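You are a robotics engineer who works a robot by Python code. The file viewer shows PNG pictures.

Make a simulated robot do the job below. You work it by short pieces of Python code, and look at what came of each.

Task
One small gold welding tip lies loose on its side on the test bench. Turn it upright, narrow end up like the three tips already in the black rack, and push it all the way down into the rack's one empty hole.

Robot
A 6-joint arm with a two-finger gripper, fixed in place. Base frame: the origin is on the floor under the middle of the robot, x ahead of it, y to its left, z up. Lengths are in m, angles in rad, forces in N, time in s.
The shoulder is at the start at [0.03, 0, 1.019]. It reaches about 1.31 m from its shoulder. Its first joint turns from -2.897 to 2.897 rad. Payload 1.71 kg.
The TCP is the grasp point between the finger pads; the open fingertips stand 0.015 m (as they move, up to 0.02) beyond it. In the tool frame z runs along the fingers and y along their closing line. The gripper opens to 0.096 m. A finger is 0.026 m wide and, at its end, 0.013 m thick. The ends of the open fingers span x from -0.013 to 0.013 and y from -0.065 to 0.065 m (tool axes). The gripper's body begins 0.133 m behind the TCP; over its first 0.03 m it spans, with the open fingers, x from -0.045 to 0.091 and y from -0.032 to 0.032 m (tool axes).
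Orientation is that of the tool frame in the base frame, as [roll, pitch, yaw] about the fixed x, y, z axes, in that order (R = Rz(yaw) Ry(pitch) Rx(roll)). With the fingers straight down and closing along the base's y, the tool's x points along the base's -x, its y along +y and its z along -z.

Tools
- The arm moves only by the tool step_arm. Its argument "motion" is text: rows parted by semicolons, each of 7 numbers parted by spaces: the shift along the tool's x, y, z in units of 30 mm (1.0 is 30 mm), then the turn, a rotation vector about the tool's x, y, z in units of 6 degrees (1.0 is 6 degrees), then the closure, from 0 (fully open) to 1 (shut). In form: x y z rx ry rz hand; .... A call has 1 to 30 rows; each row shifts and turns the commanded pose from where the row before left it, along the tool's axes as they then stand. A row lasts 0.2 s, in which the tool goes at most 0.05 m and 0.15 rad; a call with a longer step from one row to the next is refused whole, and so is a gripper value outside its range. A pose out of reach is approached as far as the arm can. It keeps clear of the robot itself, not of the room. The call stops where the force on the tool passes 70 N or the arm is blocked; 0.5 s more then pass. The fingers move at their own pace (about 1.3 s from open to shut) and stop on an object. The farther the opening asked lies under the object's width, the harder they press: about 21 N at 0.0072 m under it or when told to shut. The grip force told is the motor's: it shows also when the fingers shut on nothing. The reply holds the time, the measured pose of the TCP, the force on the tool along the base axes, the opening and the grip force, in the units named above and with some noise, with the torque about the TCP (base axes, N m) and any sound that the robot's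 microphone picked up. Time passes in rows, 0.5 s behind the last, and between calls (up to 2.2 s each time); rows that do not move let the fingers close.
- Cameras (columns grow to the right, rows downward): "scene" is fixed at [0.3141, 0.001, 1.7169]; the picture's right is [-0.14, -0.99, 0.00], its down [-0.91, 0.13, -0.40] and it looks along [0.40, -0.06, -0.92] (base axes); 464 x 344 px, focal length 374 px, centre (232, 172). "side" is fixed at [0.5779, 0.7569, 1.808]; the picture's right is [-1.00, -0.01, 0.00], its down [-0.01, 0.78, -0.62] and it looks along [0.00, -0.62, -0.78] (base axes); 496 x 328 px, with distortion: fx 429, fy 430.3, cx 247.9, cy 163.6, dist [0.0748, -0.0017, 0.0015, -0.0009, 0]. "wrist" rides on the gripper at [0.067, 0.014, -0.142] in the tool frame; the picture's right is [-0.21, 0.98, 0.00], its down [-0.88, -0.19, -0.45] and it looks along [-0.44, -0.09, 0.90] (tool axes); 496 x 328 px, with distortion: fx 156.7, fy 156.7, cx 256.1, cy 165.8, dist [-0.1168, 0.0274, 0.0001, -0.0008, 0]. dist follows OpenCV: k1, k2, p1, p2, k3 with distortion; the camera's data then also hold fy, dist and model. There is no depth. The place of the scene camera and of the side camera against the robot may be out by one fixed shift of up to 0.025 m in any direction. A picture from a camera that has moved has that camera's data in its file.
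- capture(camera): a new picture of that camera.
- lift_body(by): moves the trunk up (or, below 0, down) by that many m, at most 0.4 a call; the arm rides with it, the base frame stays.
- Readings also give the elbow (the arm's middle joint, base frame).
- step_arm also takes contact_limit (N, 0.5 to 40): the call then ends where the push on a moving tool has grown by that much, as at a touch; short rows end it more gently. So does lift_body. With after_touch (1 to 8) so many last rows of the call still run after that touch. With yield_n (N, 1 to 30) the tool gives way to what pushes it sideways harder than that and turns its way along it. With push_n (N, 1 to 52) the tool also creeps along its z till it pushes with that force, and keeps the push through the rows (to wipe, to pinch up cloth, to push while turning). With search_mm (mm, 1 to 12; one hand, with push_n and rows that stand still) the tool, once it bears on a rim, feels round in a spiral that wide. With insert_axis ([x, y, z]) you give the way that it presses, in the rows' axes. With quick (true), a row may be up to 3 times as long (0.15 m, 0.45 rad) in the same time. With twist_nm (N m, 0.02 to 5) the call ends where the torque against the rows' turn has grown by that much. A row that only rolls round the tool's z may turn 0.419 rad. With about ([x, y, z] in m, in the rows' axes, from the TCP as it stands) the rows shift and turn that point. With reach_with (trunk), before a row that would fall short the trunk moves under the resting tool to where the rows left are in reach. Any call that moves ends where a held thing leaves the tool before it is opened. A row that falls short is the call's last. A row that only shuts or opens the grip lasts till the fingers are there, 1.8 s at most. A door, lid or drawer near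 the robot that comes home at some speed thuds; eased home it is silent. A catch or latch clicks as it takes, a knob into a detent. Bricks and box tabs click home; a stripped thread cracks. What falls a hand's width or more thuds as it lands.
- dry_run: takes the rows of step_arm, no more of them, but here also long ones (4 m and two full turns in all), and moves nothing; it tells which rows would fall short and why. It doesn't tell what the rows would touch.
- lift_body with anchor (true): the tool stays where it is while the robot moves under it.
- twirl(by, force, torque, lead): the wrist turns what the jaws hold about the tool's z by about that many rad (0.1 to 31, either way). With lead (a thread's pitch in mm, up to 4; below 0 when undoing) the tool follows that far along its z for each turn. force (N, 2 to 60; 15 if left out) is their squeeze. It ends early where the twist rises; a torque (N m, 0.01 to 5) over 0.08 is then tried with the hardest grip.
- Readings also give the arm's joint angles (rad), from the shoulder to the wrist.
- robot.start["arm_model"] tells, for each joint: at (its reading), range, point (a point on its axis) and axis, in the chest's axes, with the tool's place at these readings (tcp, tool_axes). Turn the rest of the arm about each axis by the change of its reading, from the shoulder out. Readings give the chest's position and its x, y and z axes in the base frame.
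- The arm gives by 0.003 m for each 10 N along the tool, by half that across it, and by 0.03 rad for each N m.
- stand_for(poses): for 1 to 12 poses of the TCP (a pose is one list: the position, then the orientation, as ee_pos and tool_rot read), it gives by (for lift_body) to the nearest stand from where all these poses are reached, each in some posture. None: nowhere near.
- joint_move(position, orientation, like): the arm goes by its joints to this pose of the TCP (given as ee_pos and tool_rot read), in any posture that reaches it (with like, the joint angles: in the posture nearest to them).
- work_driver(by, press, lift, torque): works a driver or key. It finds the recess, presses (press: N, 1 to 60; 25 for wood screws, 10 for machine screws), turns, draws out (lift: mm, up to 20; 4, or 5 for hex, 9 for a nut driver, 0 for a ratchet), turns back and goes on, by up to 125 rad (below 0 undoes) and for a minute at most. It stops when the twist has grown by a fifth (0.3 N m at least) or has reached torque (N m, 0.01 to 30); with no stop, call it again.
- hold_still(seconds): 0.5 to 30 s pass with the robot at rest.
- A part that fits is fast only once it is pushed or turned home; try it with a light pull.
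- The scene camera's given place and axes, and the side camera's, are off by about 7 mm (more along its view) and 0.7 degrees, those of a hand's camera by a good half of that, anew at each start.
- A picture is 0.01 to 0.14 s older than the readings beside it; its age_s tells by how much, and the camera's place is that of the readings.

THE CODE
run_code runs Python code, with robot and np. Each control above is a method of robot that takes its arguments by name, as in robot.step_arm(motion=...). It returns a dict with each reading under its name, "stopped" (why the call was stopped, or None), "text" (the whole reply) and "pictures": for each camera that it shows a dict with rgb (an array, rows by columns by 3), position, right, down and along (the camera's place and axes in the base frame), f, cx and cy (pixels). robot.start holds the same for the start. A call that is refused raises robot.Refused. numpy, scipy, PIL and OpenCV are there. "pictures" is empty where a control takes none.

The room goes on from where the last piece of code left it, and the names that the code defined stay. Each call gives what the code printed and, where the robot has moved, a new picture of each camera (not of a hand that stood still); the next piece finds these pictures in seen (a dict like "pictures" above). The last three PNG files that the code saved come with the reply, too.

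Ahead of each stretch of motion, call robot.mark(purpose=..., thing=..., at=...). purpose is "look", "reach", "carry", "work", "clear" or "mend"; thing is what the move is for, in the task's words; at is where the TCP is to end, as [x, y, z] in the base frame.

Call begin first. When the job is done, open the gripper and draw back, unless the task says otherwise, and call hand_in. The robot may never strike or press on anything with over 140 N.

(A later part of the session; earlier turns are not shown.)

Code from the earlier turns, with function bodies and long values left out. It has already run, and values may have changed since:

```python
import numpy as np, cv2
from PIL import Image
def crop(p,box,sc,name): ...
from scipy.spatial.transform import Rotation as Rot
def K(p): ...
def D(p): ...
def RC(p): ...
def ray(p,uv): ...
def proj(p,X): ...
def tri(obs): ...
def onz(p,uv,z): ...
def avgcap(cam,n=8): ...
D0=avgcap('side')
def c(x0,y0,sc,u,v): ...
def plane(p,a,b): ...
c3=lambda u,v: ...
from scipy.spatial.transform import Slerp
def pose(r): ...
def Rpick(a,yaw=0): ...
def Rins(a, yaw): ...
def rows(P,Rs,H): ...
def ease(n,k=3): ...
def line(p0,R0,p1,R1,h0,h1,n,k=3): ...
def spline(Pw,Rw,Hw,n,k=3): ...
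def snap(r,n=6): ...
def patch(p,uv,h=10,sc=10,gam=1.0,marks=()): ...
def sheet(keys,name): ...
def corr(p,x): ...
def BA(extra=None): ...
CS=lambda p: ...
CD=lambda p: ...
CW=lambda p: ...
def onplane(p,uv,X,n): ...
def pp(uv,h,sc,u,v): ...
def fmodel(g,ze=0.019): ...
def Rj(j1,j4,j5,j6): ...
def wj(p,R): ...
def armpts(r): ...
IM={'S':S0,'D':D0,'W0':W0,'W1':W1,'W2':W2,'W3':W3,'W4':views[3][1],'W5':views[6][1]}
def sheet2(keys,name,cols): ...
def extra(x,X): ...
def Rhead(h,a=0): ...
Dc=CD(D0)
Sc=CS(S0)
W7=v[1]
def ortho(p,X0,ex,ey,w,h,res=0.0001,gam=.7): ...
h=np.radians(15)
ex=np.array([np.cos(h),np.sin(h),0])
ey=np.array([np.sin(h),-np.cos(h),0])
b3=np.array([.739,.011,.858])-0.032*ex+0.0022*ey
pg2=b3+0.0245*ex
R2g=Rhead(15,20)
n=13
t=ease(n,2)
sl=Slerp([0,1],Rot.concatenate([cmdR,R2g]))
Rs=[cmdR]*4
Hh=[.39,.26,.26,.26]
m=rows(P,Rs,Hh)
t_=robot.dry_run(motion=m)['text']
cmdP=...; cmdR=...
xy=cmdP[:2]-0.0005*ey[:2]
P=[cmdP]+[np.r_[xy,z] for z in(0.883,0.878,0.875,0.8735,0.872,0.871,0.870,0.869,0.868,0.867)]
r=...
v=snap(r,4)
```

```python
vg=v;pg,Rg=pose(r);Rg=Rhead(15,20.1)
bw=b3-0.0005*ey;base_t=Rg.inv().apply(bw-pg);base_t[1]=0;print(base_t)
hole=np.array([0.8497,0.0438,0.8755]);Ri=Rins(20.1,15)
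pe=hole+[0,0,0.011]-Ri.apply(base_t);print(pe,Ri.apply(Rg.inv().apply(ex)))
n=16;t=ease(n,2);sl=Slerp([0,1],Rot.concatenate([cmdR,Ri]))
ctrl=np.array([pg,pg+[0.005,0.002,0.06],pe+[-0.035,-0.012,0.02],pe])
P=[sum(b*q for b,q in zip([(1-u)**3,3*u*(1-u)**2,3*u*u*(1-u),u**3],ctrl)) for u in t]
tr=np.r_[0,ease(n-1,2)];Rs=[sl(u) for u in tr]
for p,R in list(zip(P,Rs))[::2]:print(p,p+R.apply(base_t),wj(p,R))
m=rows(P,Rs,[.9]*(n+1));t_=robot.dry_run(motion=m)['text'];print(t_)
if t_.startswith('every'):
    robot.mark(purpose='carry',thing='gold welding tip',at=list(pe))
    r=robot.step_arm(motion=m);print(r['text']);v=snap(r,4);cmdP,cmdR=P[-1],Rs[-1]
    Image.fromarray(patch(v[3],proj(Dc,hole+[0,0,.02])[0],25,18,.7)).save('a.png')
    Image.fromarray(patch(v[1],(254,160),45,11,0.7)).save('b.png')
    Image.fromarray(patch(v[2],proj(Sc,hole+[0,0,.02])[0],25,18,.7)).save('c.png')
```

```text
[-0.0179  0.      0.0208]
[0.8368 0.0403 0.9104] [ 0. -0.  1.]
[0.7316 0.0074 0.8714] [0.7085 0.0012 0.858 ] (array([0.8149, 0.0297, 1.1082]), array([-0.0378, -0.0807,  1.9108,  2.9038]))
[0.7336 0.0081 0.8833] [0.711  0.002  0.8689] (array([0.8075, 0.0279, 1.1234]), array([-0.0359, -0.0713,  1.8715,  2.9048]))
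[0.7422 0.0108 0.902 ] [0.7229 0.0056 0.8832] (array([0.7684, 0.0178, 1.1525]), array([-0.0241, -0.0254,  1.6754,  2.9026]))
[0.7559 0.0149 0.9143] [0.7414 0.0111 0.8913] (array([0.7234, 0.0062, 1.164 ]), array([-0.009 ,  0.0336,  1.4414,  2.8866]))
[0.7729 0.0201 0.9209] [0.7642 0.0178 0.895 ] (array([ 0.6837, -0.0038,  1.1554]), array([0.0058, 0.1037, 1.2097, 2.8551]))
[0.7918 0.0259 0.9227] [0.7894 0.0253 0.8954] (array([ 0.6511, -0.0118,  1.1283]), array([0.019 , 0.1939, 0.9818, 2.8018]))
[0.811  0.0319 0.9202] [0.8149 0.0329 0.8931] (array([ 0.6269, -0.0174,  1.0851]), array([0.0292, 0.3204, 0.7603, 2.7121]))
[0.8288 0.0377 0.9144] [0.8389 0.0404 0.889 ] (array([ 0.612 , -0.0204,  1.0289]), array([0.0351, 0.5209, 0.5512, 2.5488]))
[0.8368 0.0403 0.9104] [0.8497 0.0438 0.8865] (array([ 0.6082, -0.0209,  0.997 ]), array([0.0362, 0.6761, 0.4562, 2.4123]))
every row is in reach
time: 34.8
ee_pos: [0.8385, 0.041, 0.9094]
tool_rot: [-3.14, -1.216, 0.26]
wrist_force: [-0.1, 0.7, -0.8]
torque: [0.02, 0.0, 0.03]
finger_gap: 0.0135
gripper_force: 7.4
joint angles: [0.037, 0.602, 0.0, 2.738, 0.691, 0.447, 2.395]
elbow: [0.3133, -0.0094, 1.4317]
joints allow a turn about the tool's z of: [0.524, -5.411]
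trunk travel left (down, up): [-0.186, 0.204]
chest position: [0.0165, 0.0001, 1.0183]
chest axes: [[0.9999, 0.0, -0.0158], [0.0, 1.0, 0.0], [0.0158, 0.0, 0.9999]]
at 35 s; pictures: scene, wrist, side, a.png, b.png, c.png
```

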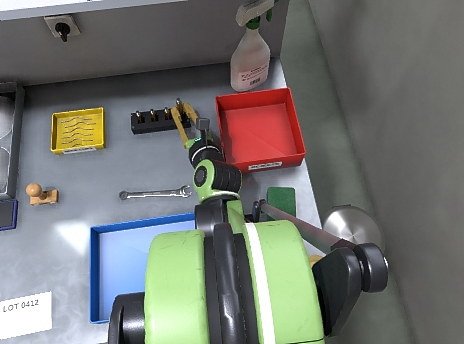

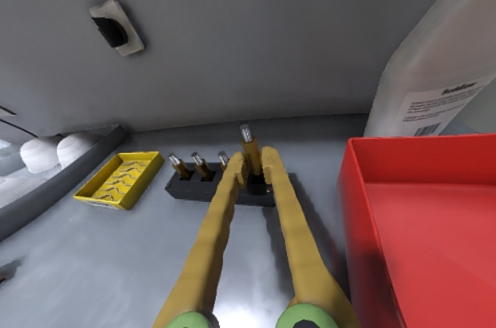

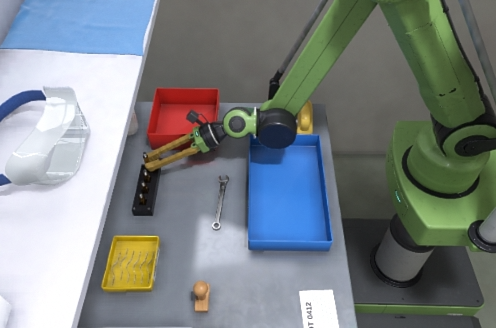

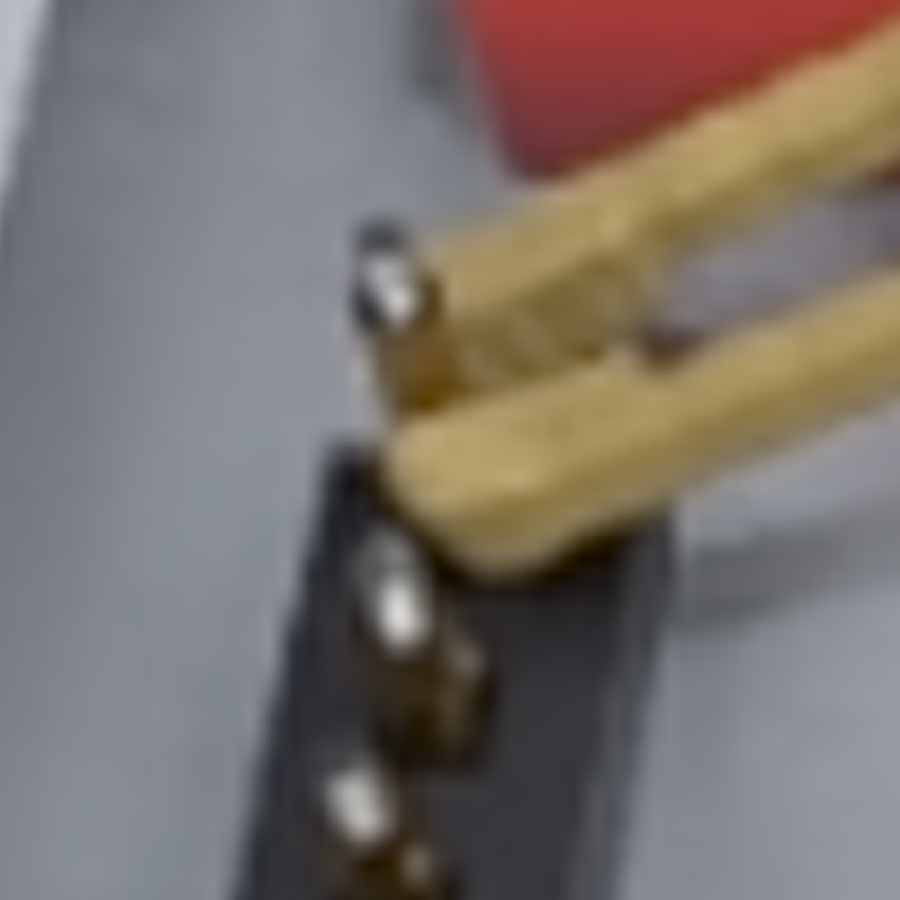

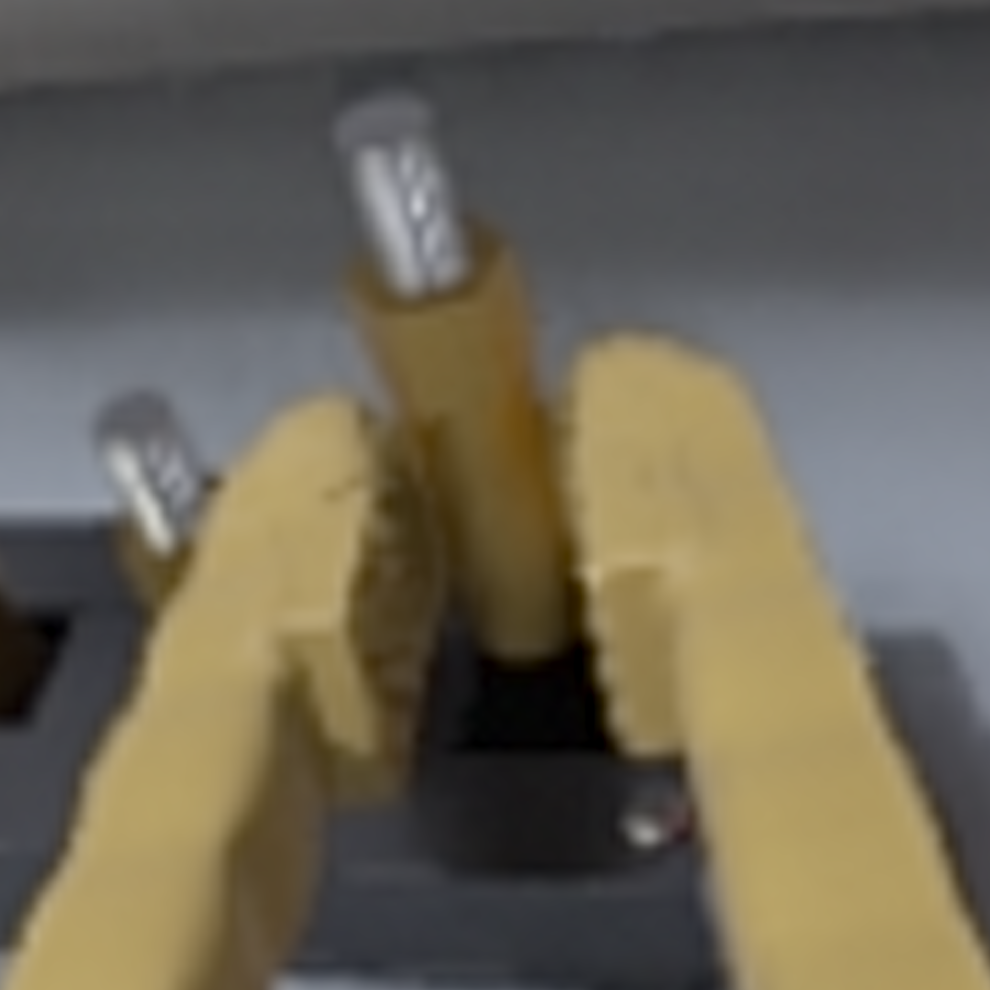

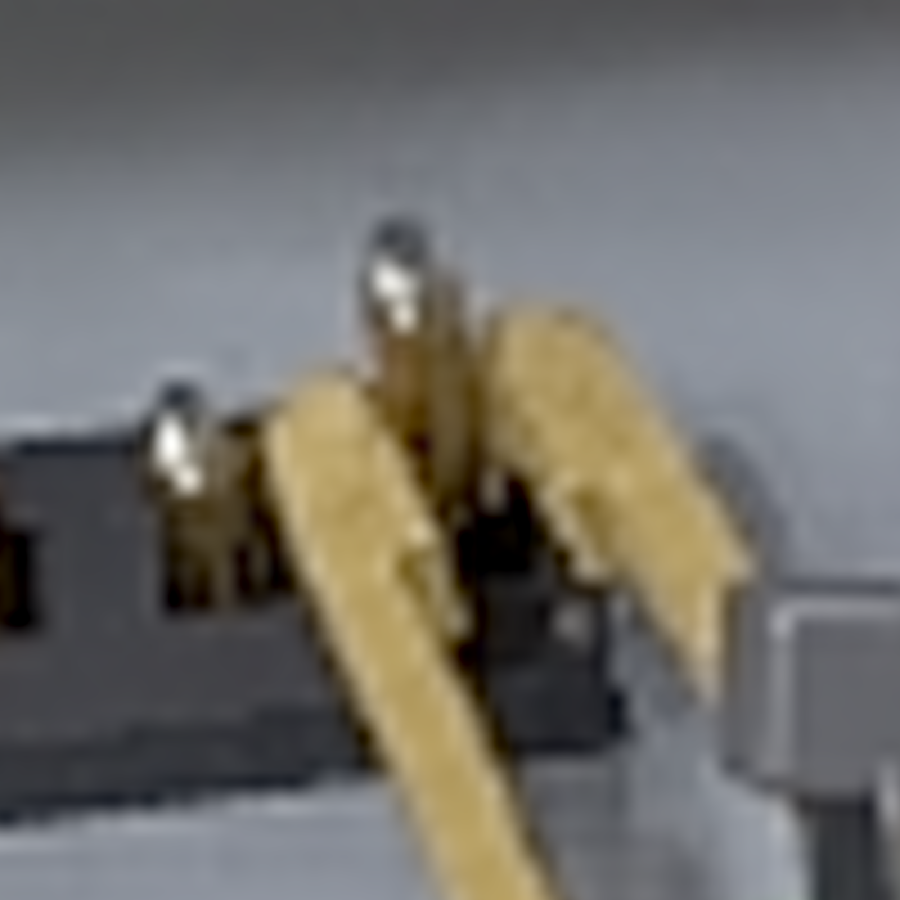

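```python
vh=v
q=robot.capture(camera='wrist');print(q['text'])
v=snap(r,6)
ca=proj(Dc,hole+[0,0,.02])[0];cb=proj(Sc,hole+[0,0,.02])[0]
print('top',tri([(Dc,pp(ca,25,18,383,238)),(Sc,pp(cb,25,18,397,238)),(CW(vh[1]),pp((254,160),45,11,383,120))]))
print('t3',tri([(Dc,pp(ca,25,18,383,550)),(Sc,pp(cb,25,18,178,403)),(CW(vh[1]),pp((254,160),45,11,133,415))]))
print('screw',onz(CW(v[1]),pp((254,160),45,11,655,815),.877),'expected',.8495-.0165,.044-.014)
Image.fromarray(np.hstack([ortho(CW(v[1]),[.8497,.0442,z],[1,0,0],[0,-1,0],.06,.06,gam=.45) for z in(.8755,.886)])).save('a.png')
```

```text
taken
top (array([0.8507, 0.0442, 0.9454]), [np.float64(0.0005805158893045541), np.float64(0.0005156552190306284), np.float64(0.00031942071065120867)])
t3 (array([0.8502, 0.078 , 0.915 ]), [np.float64(0.0004007203596350887), np.float64(0.0006820585261882228), np.float64(0.0004165451125851597)])
screw [0.8323 0.0295 0.877 ] expected 0.8330000000000001 0.03
at 35 s; pictures: a.png
```

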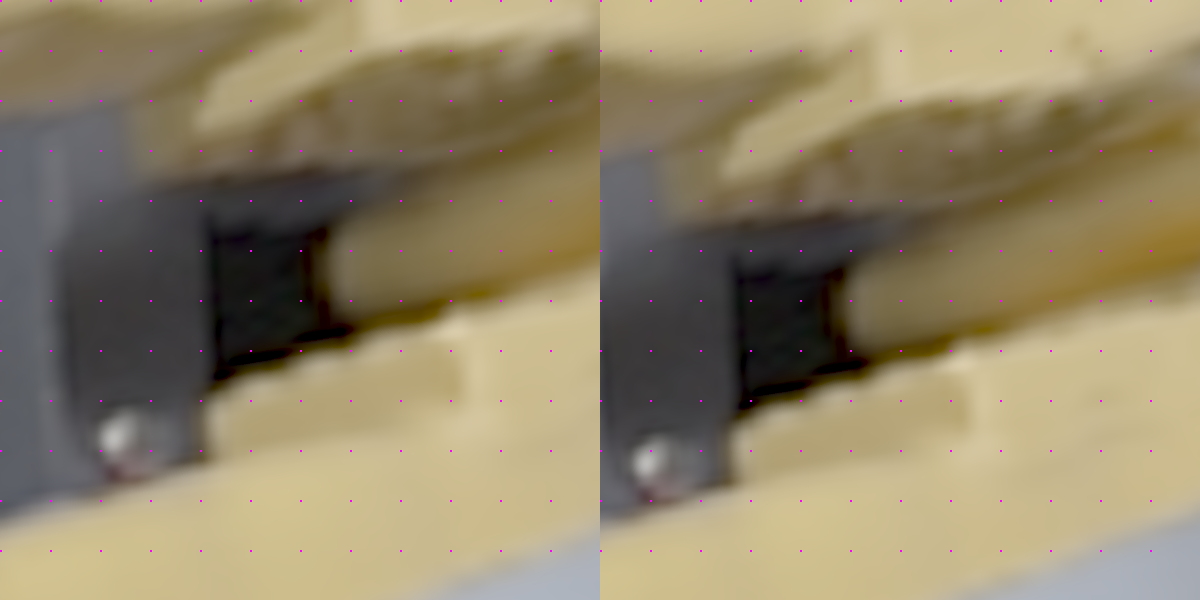

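```python
tgt=cmdP+[-0.0005,-0.0002,0];tgt[2]=0.8925
robot.mark(purpose='carry',thing='gold welding tip',at=list(tgt))
T=line(cmdP,cmdR,tgt,cmdR,.9,.9,5,1)
r=robot.step_arm(motion=rows(*T),contact_limit=3);print(r['text']);v=snap(r,4);cmdP=tgt
Image.fromarray(patch(v[3],ca,25,18,.7)).save('a.png')
Image.fromarray(patch(v[1],(254,160),45,11,0.55)).save('b.png')
Image.fromarray(patch(v[2],cb,25,18,.7)).save('c.png')
```

```text
time: 36.6
ee_pos: [0.8364, 0.0403, 0.8925]
tool_rot: [3.142, -1.218, 0.262]
wrist_force: [1.1, 1.2, 2.1]
torque: [0.04, -0.03, 0.0]
finger_gap: 0.0135
gripper_force: 7.8
joint angles: [0.037, 0.637, 0.0, 2.773, 0.695, 0.447, 2.391]
elbow: [0.3292, -0.0122, 1.4201]
joints allow a turn about the tool's z of: [0.524, -5.411]
trunk travel left (down, up): [-0.186, 0.204]
chest position: [0.0164, 0.0003, 1.0183]
chest axes: [[0.9999, 0.0, -0.0157], [0.0, 1.0, -0.0001], [0.0157, 0.0001, 0.9999]]
stopped in row 5: the force on the tool changed by as much as was asked; the commanded pose now lies on the row's line, as far along as the tool got
at 37 s; pictures: scene, wrist, side, a.png, b.png, c.png
```

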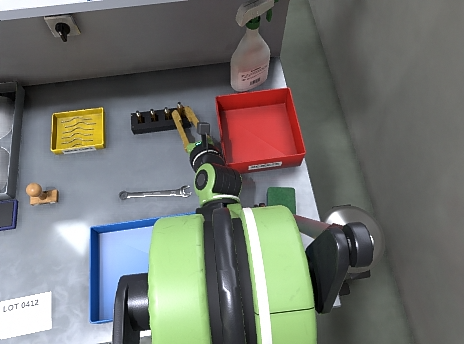

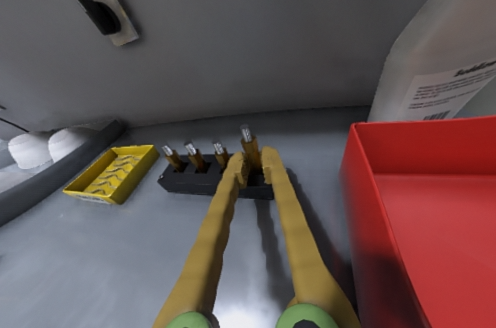

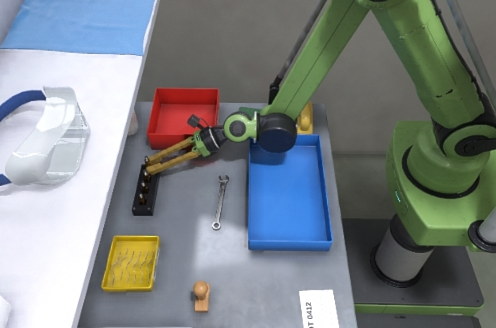

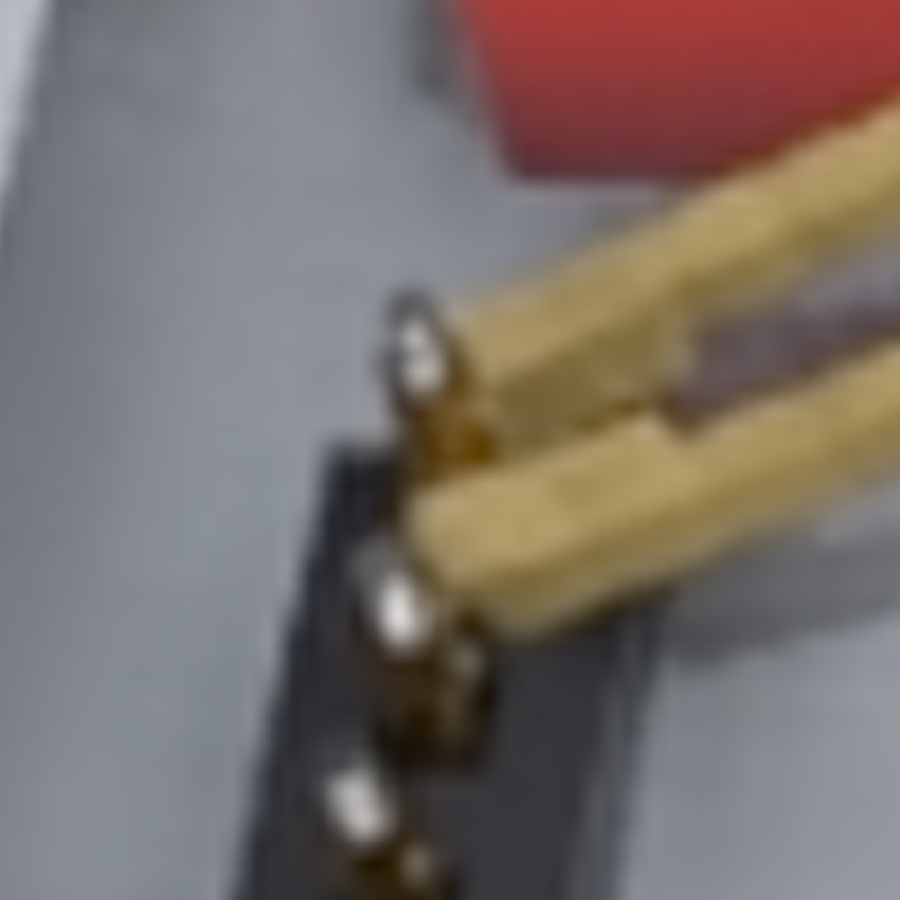

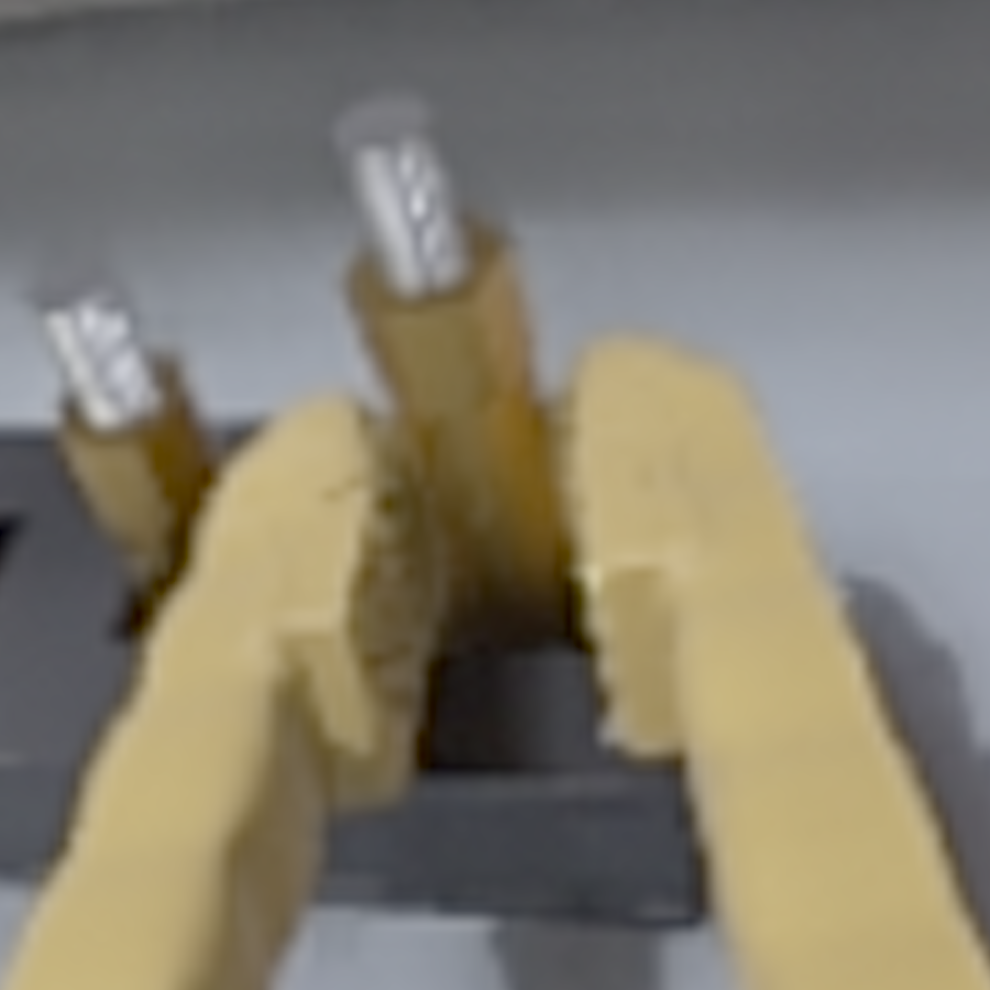

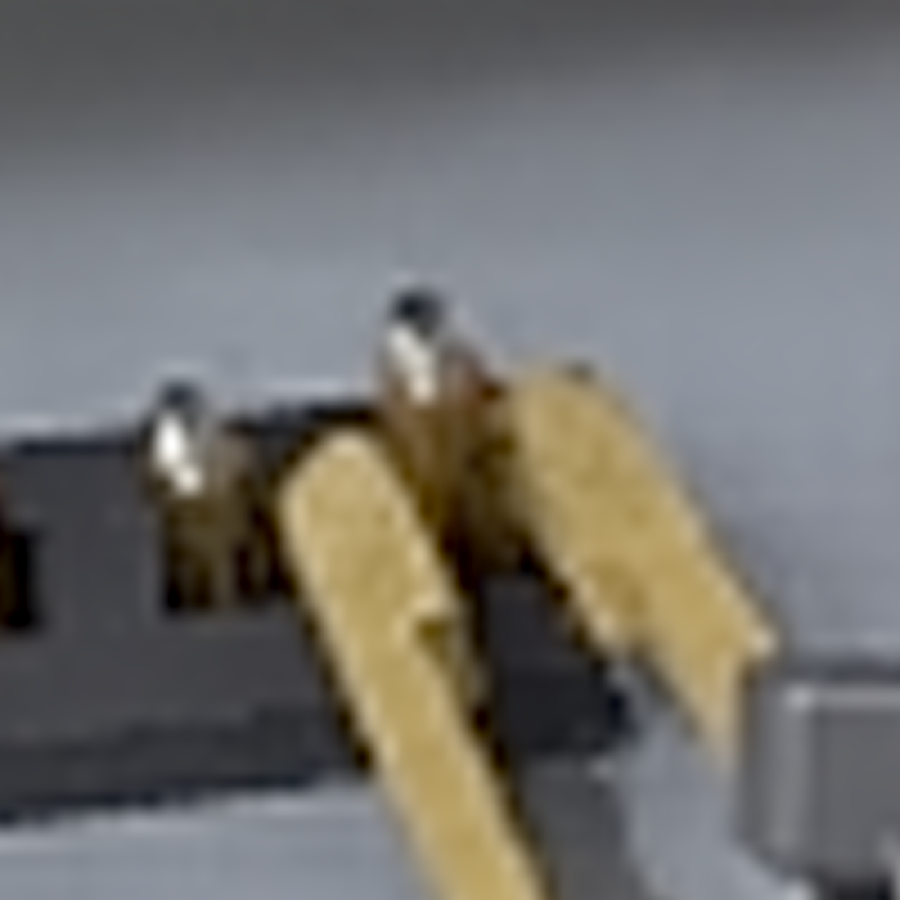

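```python
cmdP=np.array(r['ee_pos'])
robot.mark(purpose='carry',thing='gold welding tip',at=list(cmdP+[0,0,.0008]))
r=robot.step_arm(motion=rows([cmdP,cmdP+[0,0,.0008],cmdP+[0,0,.0008]],[cmdR]*3,[.9,.81,.81]));print(r['text']);cmdP=cmdP+[0,0,.0008];snap(r,1);v=snap(r,6)
Image.fromarray(patch(v[3],ca,25,18,.7)).save('a.png')
Image.fromarray(patch(v[1],(254,160),45,11,0.55)).save('b.png')
Image.fromarray(patch(v[2],cb,25,18,.7)).save('c.png')
```

```text
time: 37.3
ee_pos: [0.8368, 0.0401, 0.8931]
tool_rot: [3.142, -1.216, 0.262]
wrist_force: [-0.8, 0.5, -0.5]
torque: [0.03, -0.04, -0.02]
finger_gap: 0.0183
gripper_force: 0.1
joint angles: [0.037, 0.635, 0.0, 2.772, 0.691, 0.447, 2.395]
elbow: [0.3256, -0.0155, 1.421]
joints allow a turn about the tool's z of: [0.524, -5.411]
trunk travel left (down, up): [-0.186, 0.204]
chest position: [0.0164, 0.0002, 1.0183]
chest axes: [[0.9999, 0.0, -0.0157], [0.0, 1.0, 0.0], [0.0157, 0.0, 0.9999]]
at 37 s; pictures: scene, wrist, side, a.png, b.png, c.png
```

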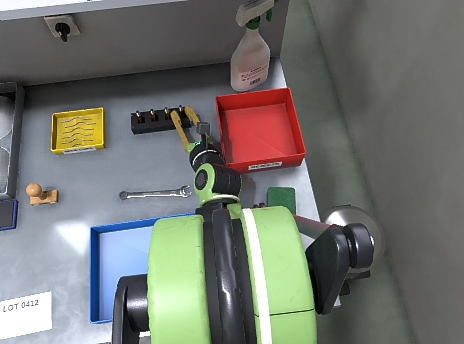

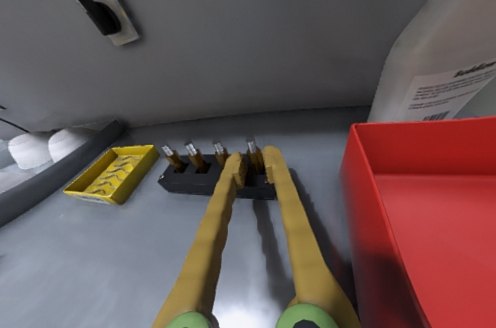

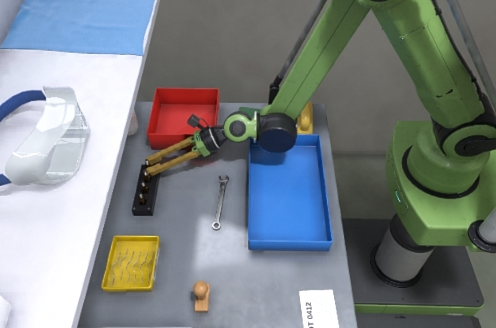

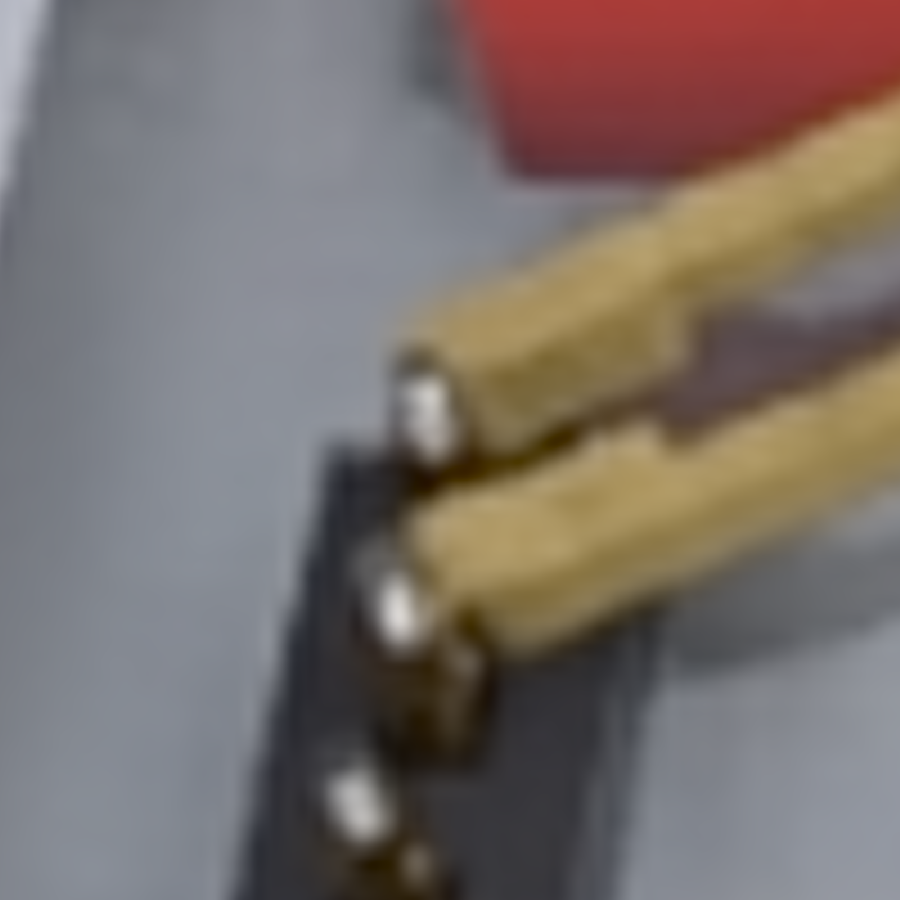

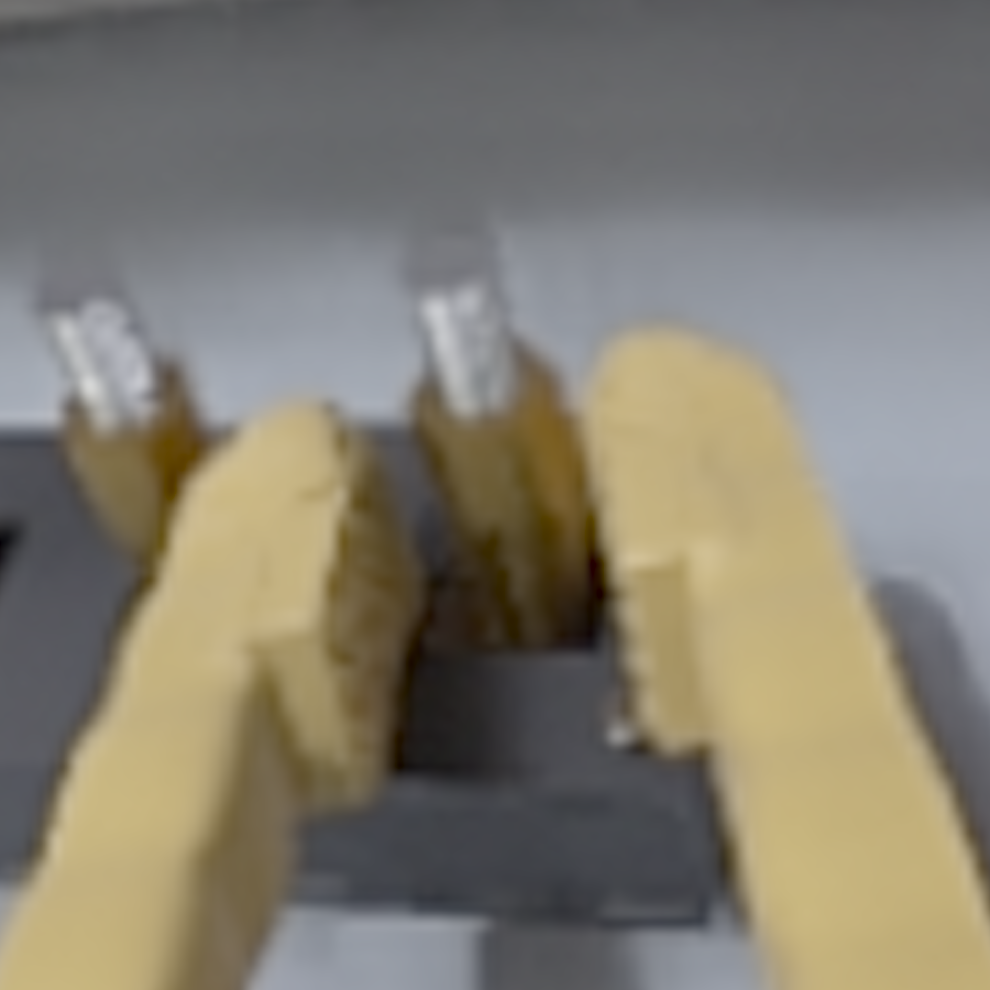

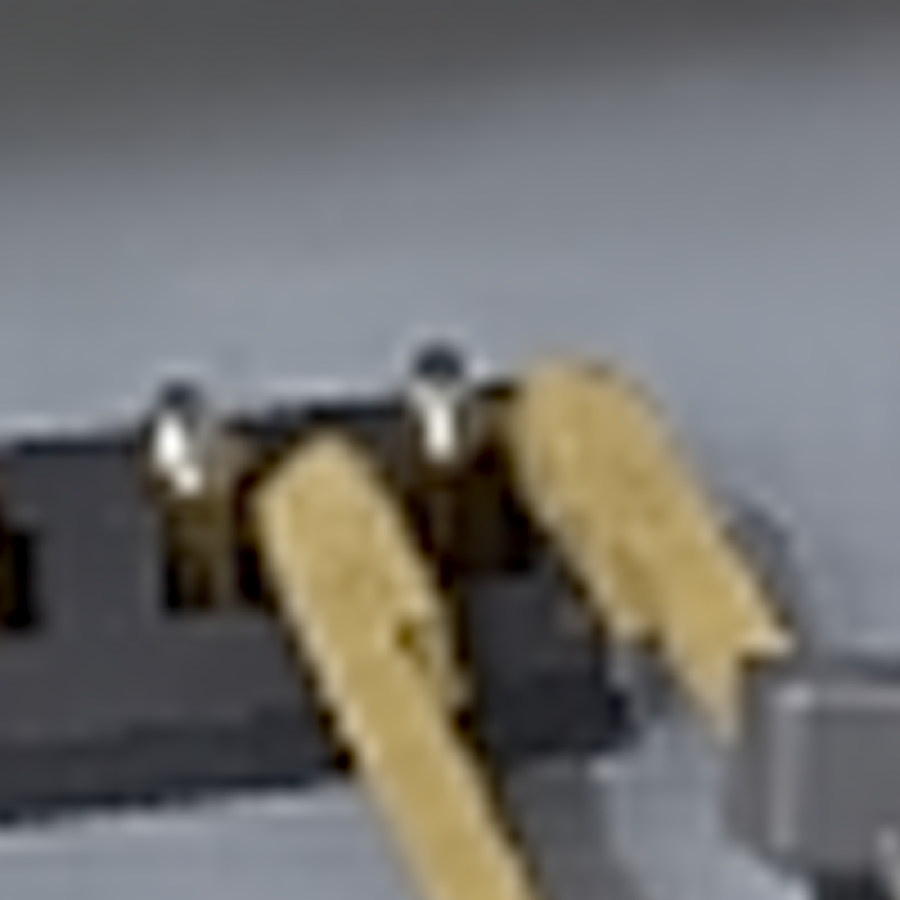

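```python
top=tri([(Dc,pp(ca,25,18,412,362)),(Sc,pp(cb,25,18,438,362)),(CW(v[1]),pp((254,160),45,11,450,258))]);print(top)
print(tri([(Dc,pp(ca,25,18,383,550)),(Sc,pp(cb,25,18,178,402)),(CW(v[1]),pp((254,160),45,11,76,280))]))
for q in [(478,415),(122,428)]: print(onplane(CW(v[1]),pp((254,160),45,11,*q),np.array([.8462,0,0]),np.array([1.,0,0])))
```

```text
(array([0.8515, 0.043 , 0.9143]), [np.float64(0.0007139601954213185), np.float64(0.0003354918048312895), np.float64(0.0010447797050546542)])
(array([0.8497, 0.0784, 0.9152]), [np.float64(0.0007337583798055103), np.float64(0.00026865890874371826), np.float64(0.0008213907629506852)])
[0.8462 0.0433 0.8996]
[0.8462 0.0791 0.8989]
at 37 s; pictures: none, as the robot has not moved
```

```python
tp=top[0];pa=np.r_[tp[:2]-0.0086*ex[:2],0.939]
robot.mark(purpose='work',thing='gold welding tip',at=[pa[0],pa[1],0.929])
P=[cmdP,cmdP+[0,0,.006],cmdP+[0,0,.018],cmdP+[.001,0,.032],(cmdP+pa*3)/4*[1,1,0]+[0,0,.936],pa,pa]
r=robot.step_arm(motion=rows(P,[cmdR]*7,[.81,.81,.81,.81,.81,.86,1]));print(r['text']);cmdP=pa
v=snap(r,2)
if not r['stopped'] and r['finger_gap']<0.003:
    P=[cmdP]+[np.r_[pa[:2],z] for z in(.936,.9335,.932,.9305,.929,.9275,.926,.9245,.923,.9215)]
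    r=robot.step_arm(motion=rows(P,[cmdR]*len(P),[1]*len(P)),contact_limit=7);print(r['text']);v=snap(r,4)
Image.fromarray(patch(v[3],ca,25,18,.7)).save('a.png')
Image.fromarray(patch(v[1],(254,170),45,11,0.55)).save('b.png')
Image.fromarray(patch(v[2],cb,25,18,.7)).save('c.png')
```

```text
time: 39.5
ee_pos: [0.8424, 0.0411, 0.939]
tool_rot: [3.134, -1.216, 0.269]
wrist_force: [-0.1, 0.3, 0.0]
torque: [-0.01, -0.01, 0.0]
finger_gap: 0.0002
gripper_force: 20.0
joint angles: [0.035, 0.541, 0.0, 2.665, 0.688, 0.445, 2.395]
elbow: [0.2837, -0.0097, 1.4455]
joints allow a turn about the tool's z of: [0.524, -5.411]
trunk travel left (down, up): [-0.186, 0.204]
chest position: [0.0164, 0.0002, 1.0183]
chest axes: [[0.9999, 0.0, -0.0157], [0.0, 1.0, 0.0], [0.0157, 0.0, 0.9999]]
time: 41.2
ee_pos: [0.8434, 0.0421, 0.9314]
tool_rot: [3.134, -1.218, 0.271]
wrist_force: [-0.4, -0.3, 1.7]
torque: [0.02, -0.02, -0.02]
finger_gap: 0.0002
gripper_force: 15.8
joint angles: [0.033, 0.559, 0.0, 2.683, 0.686, 0.443, 2.396]
elbow: [0.293, -0.0128, 1.4426]
joints allow a turn about the tool's z of: [0.524, -5.411]
trunk travel left (down, up): [-0.186, 0.204]
chest position: [0.0163, 0.0002, 1.0183]
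chest axes: [[0.9999, 0.0, -0.0156], [0.0, 1.0, 0.0], [0.0156, 0.0, 0.9999]]
stopped in row 6: the force on the tool changed by as much as was asked; the commanded pose now lies on the row's line, as far along as the tool got
at 41 s; pictures: scene, wrist, side, a.png, b.png, c.png
```

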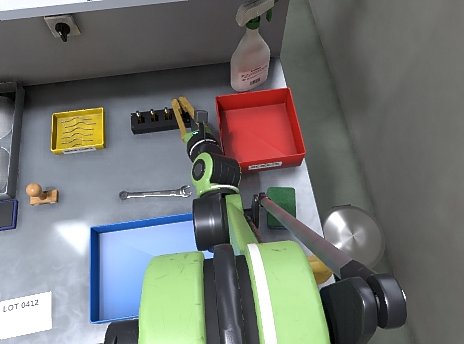

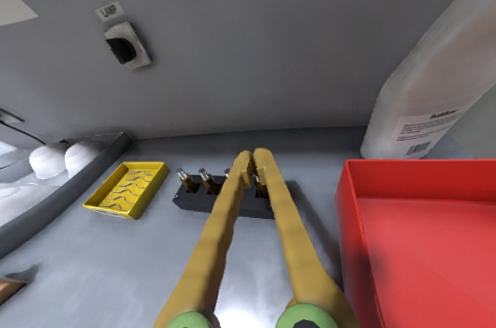

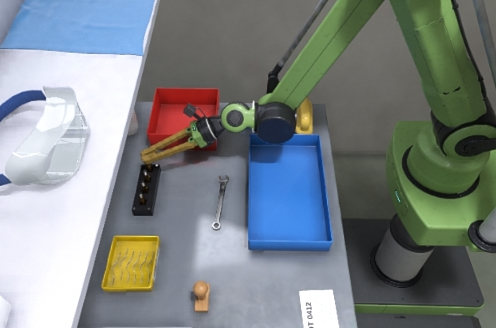

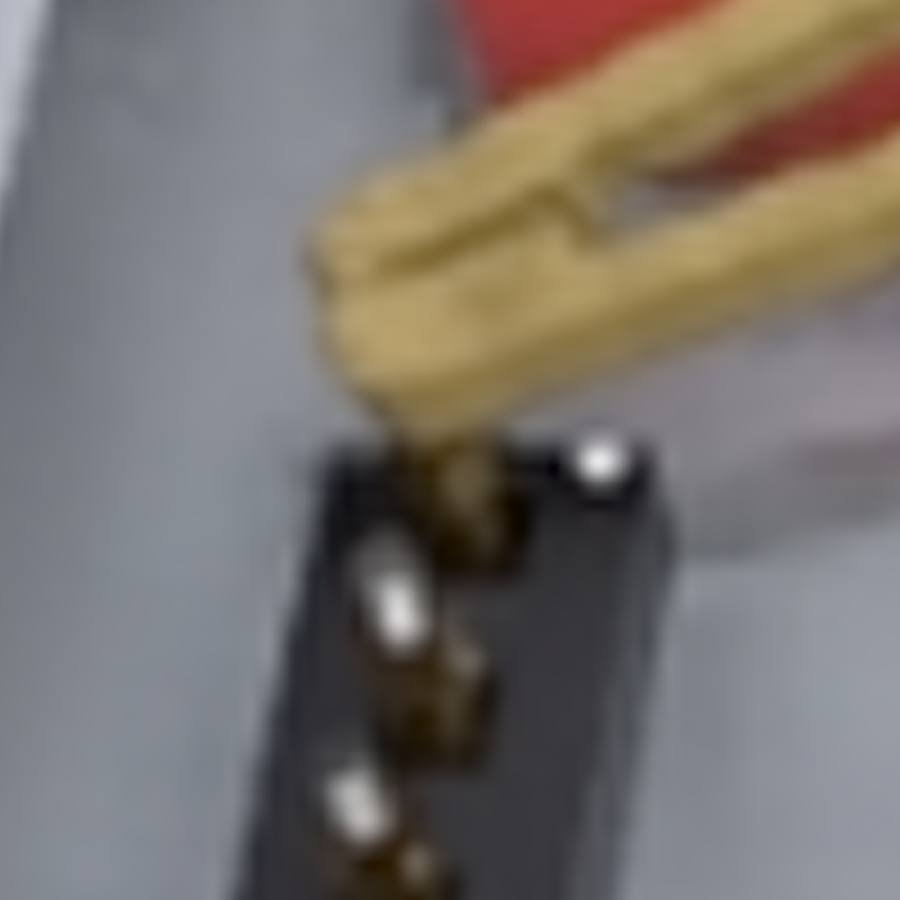

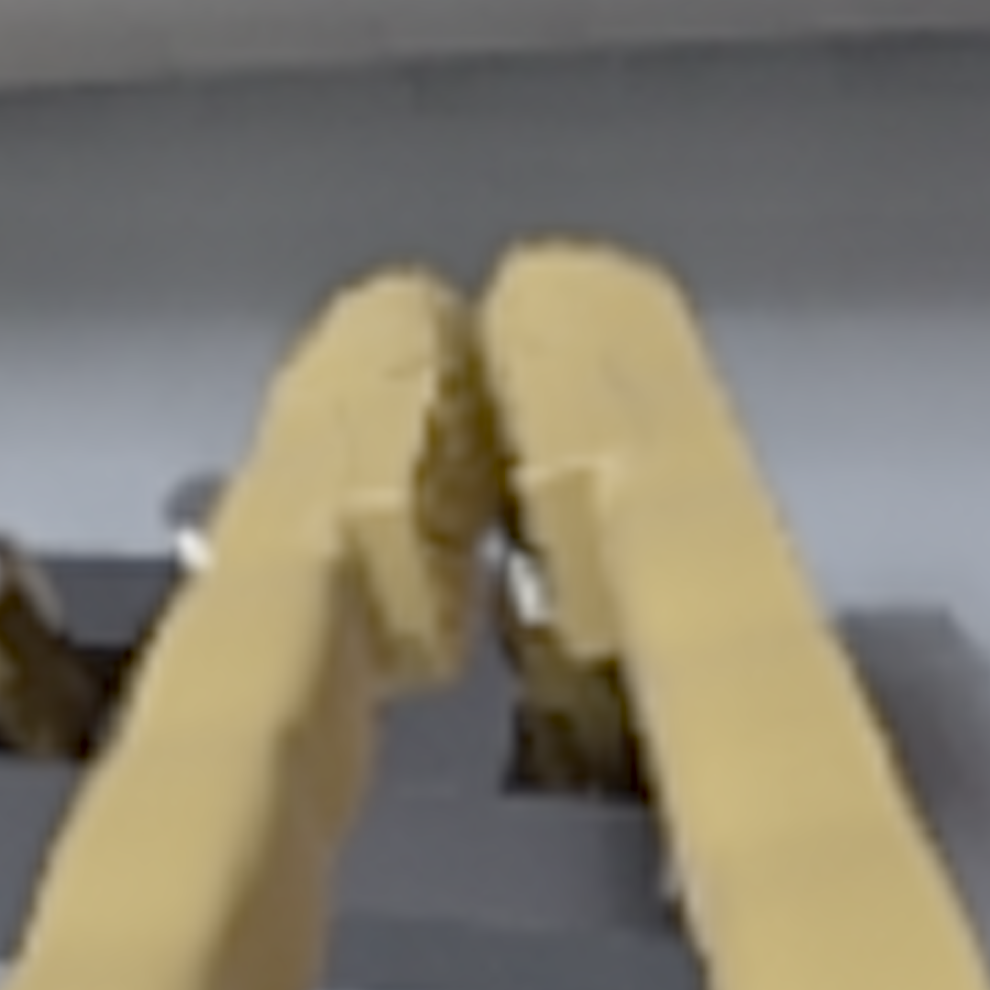

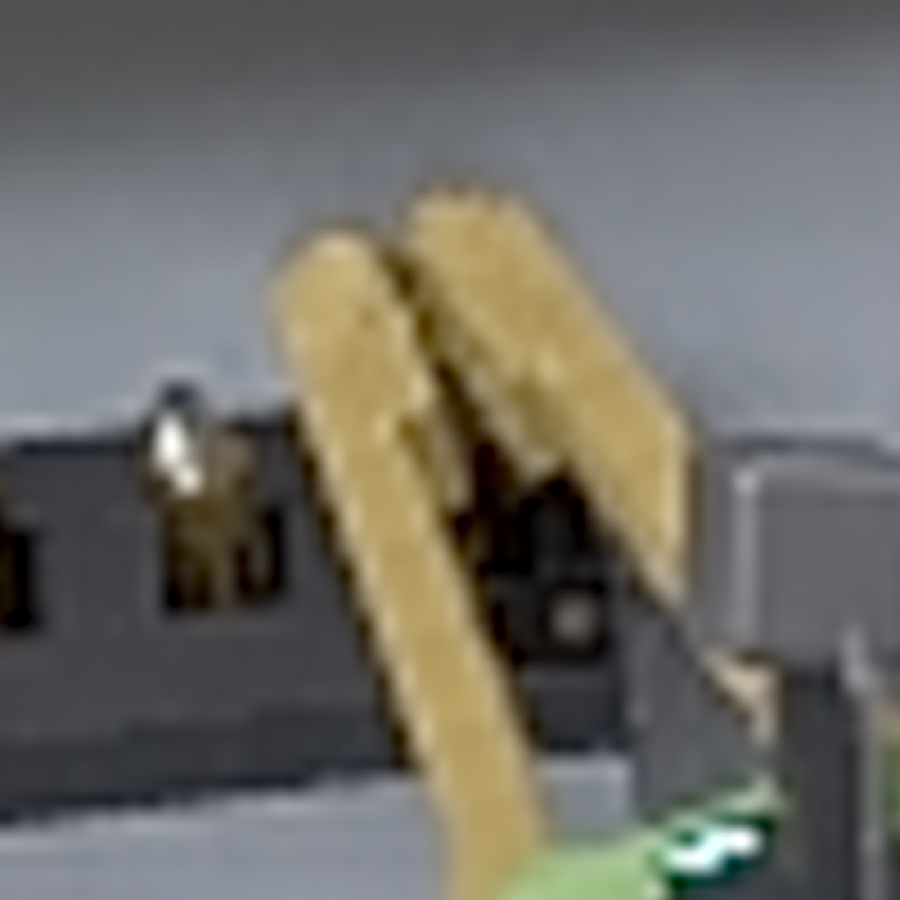

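```python
cmdP=np.array(r['ee_pos']);pend=cmdP-0.085*ex+[0,0,.085]
T=spline([cmdP,cmdP-0.008*ex+[0,0,.025],pend],[cmdR]*3,[1,.85,0],8,2)
m=rows(*T)+'; 0 0 0 0 0 0 0';print(robot.dry_run(motion=m)['text'])
robot.mark(purpose='clear',thing='gold welding tip',at=list(pend))
r=robot.step_arm(motion=m);print(r['text']);v=snap(r,6)
Image.fromarray(np.hstack([patch(v[3],(146,185),32,11,.6),patch(v[2],(161,118),32,11,.6)])).save('a.png')
cw=proj(CW(v[1]),[.85,.085,.89])[0]
Image.fromarray(patch(v[1],cw,55,9,0.6)).save('b.png')
Image.fromarray(np.hstack([D0['rgb'],v[3]['rgb']]).astype(np.uint8)).resize((1488,492)).save('c.png')
```

```text
every row is in reach
time: 43.1
ee_pos: [0.7612, 0.0206, 1.0154]
tool_rot: [3.133, -1.22, 0.272]
wrist_force: [-0.6, 1.0, 0.2]
torque: [-0.01, -0.04, 0.0]
finger_gap: 0.0956
gripper_force: 0.0
joint angles: [0.084, 0.281, 0.0, 2.573, 0.766, 0.475, 2.309]
elbow: [0.1686, -0.0108, 1.4983]
joints allow a turn about the tool's z of: [0.698, -5.236]
trunk travel left (down, up): [-0.186, 0.204]
chest position: [0.0163, 0.0002, 1.0183]
chest axes: [[0.9999, 0.0, -0.0155], [0.0, 1.0, 0.0], [0.0155, 0.0, 0.9999]]
at 43 s; pictures: scene, wrist, side, a.png, b.png, c.png
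```

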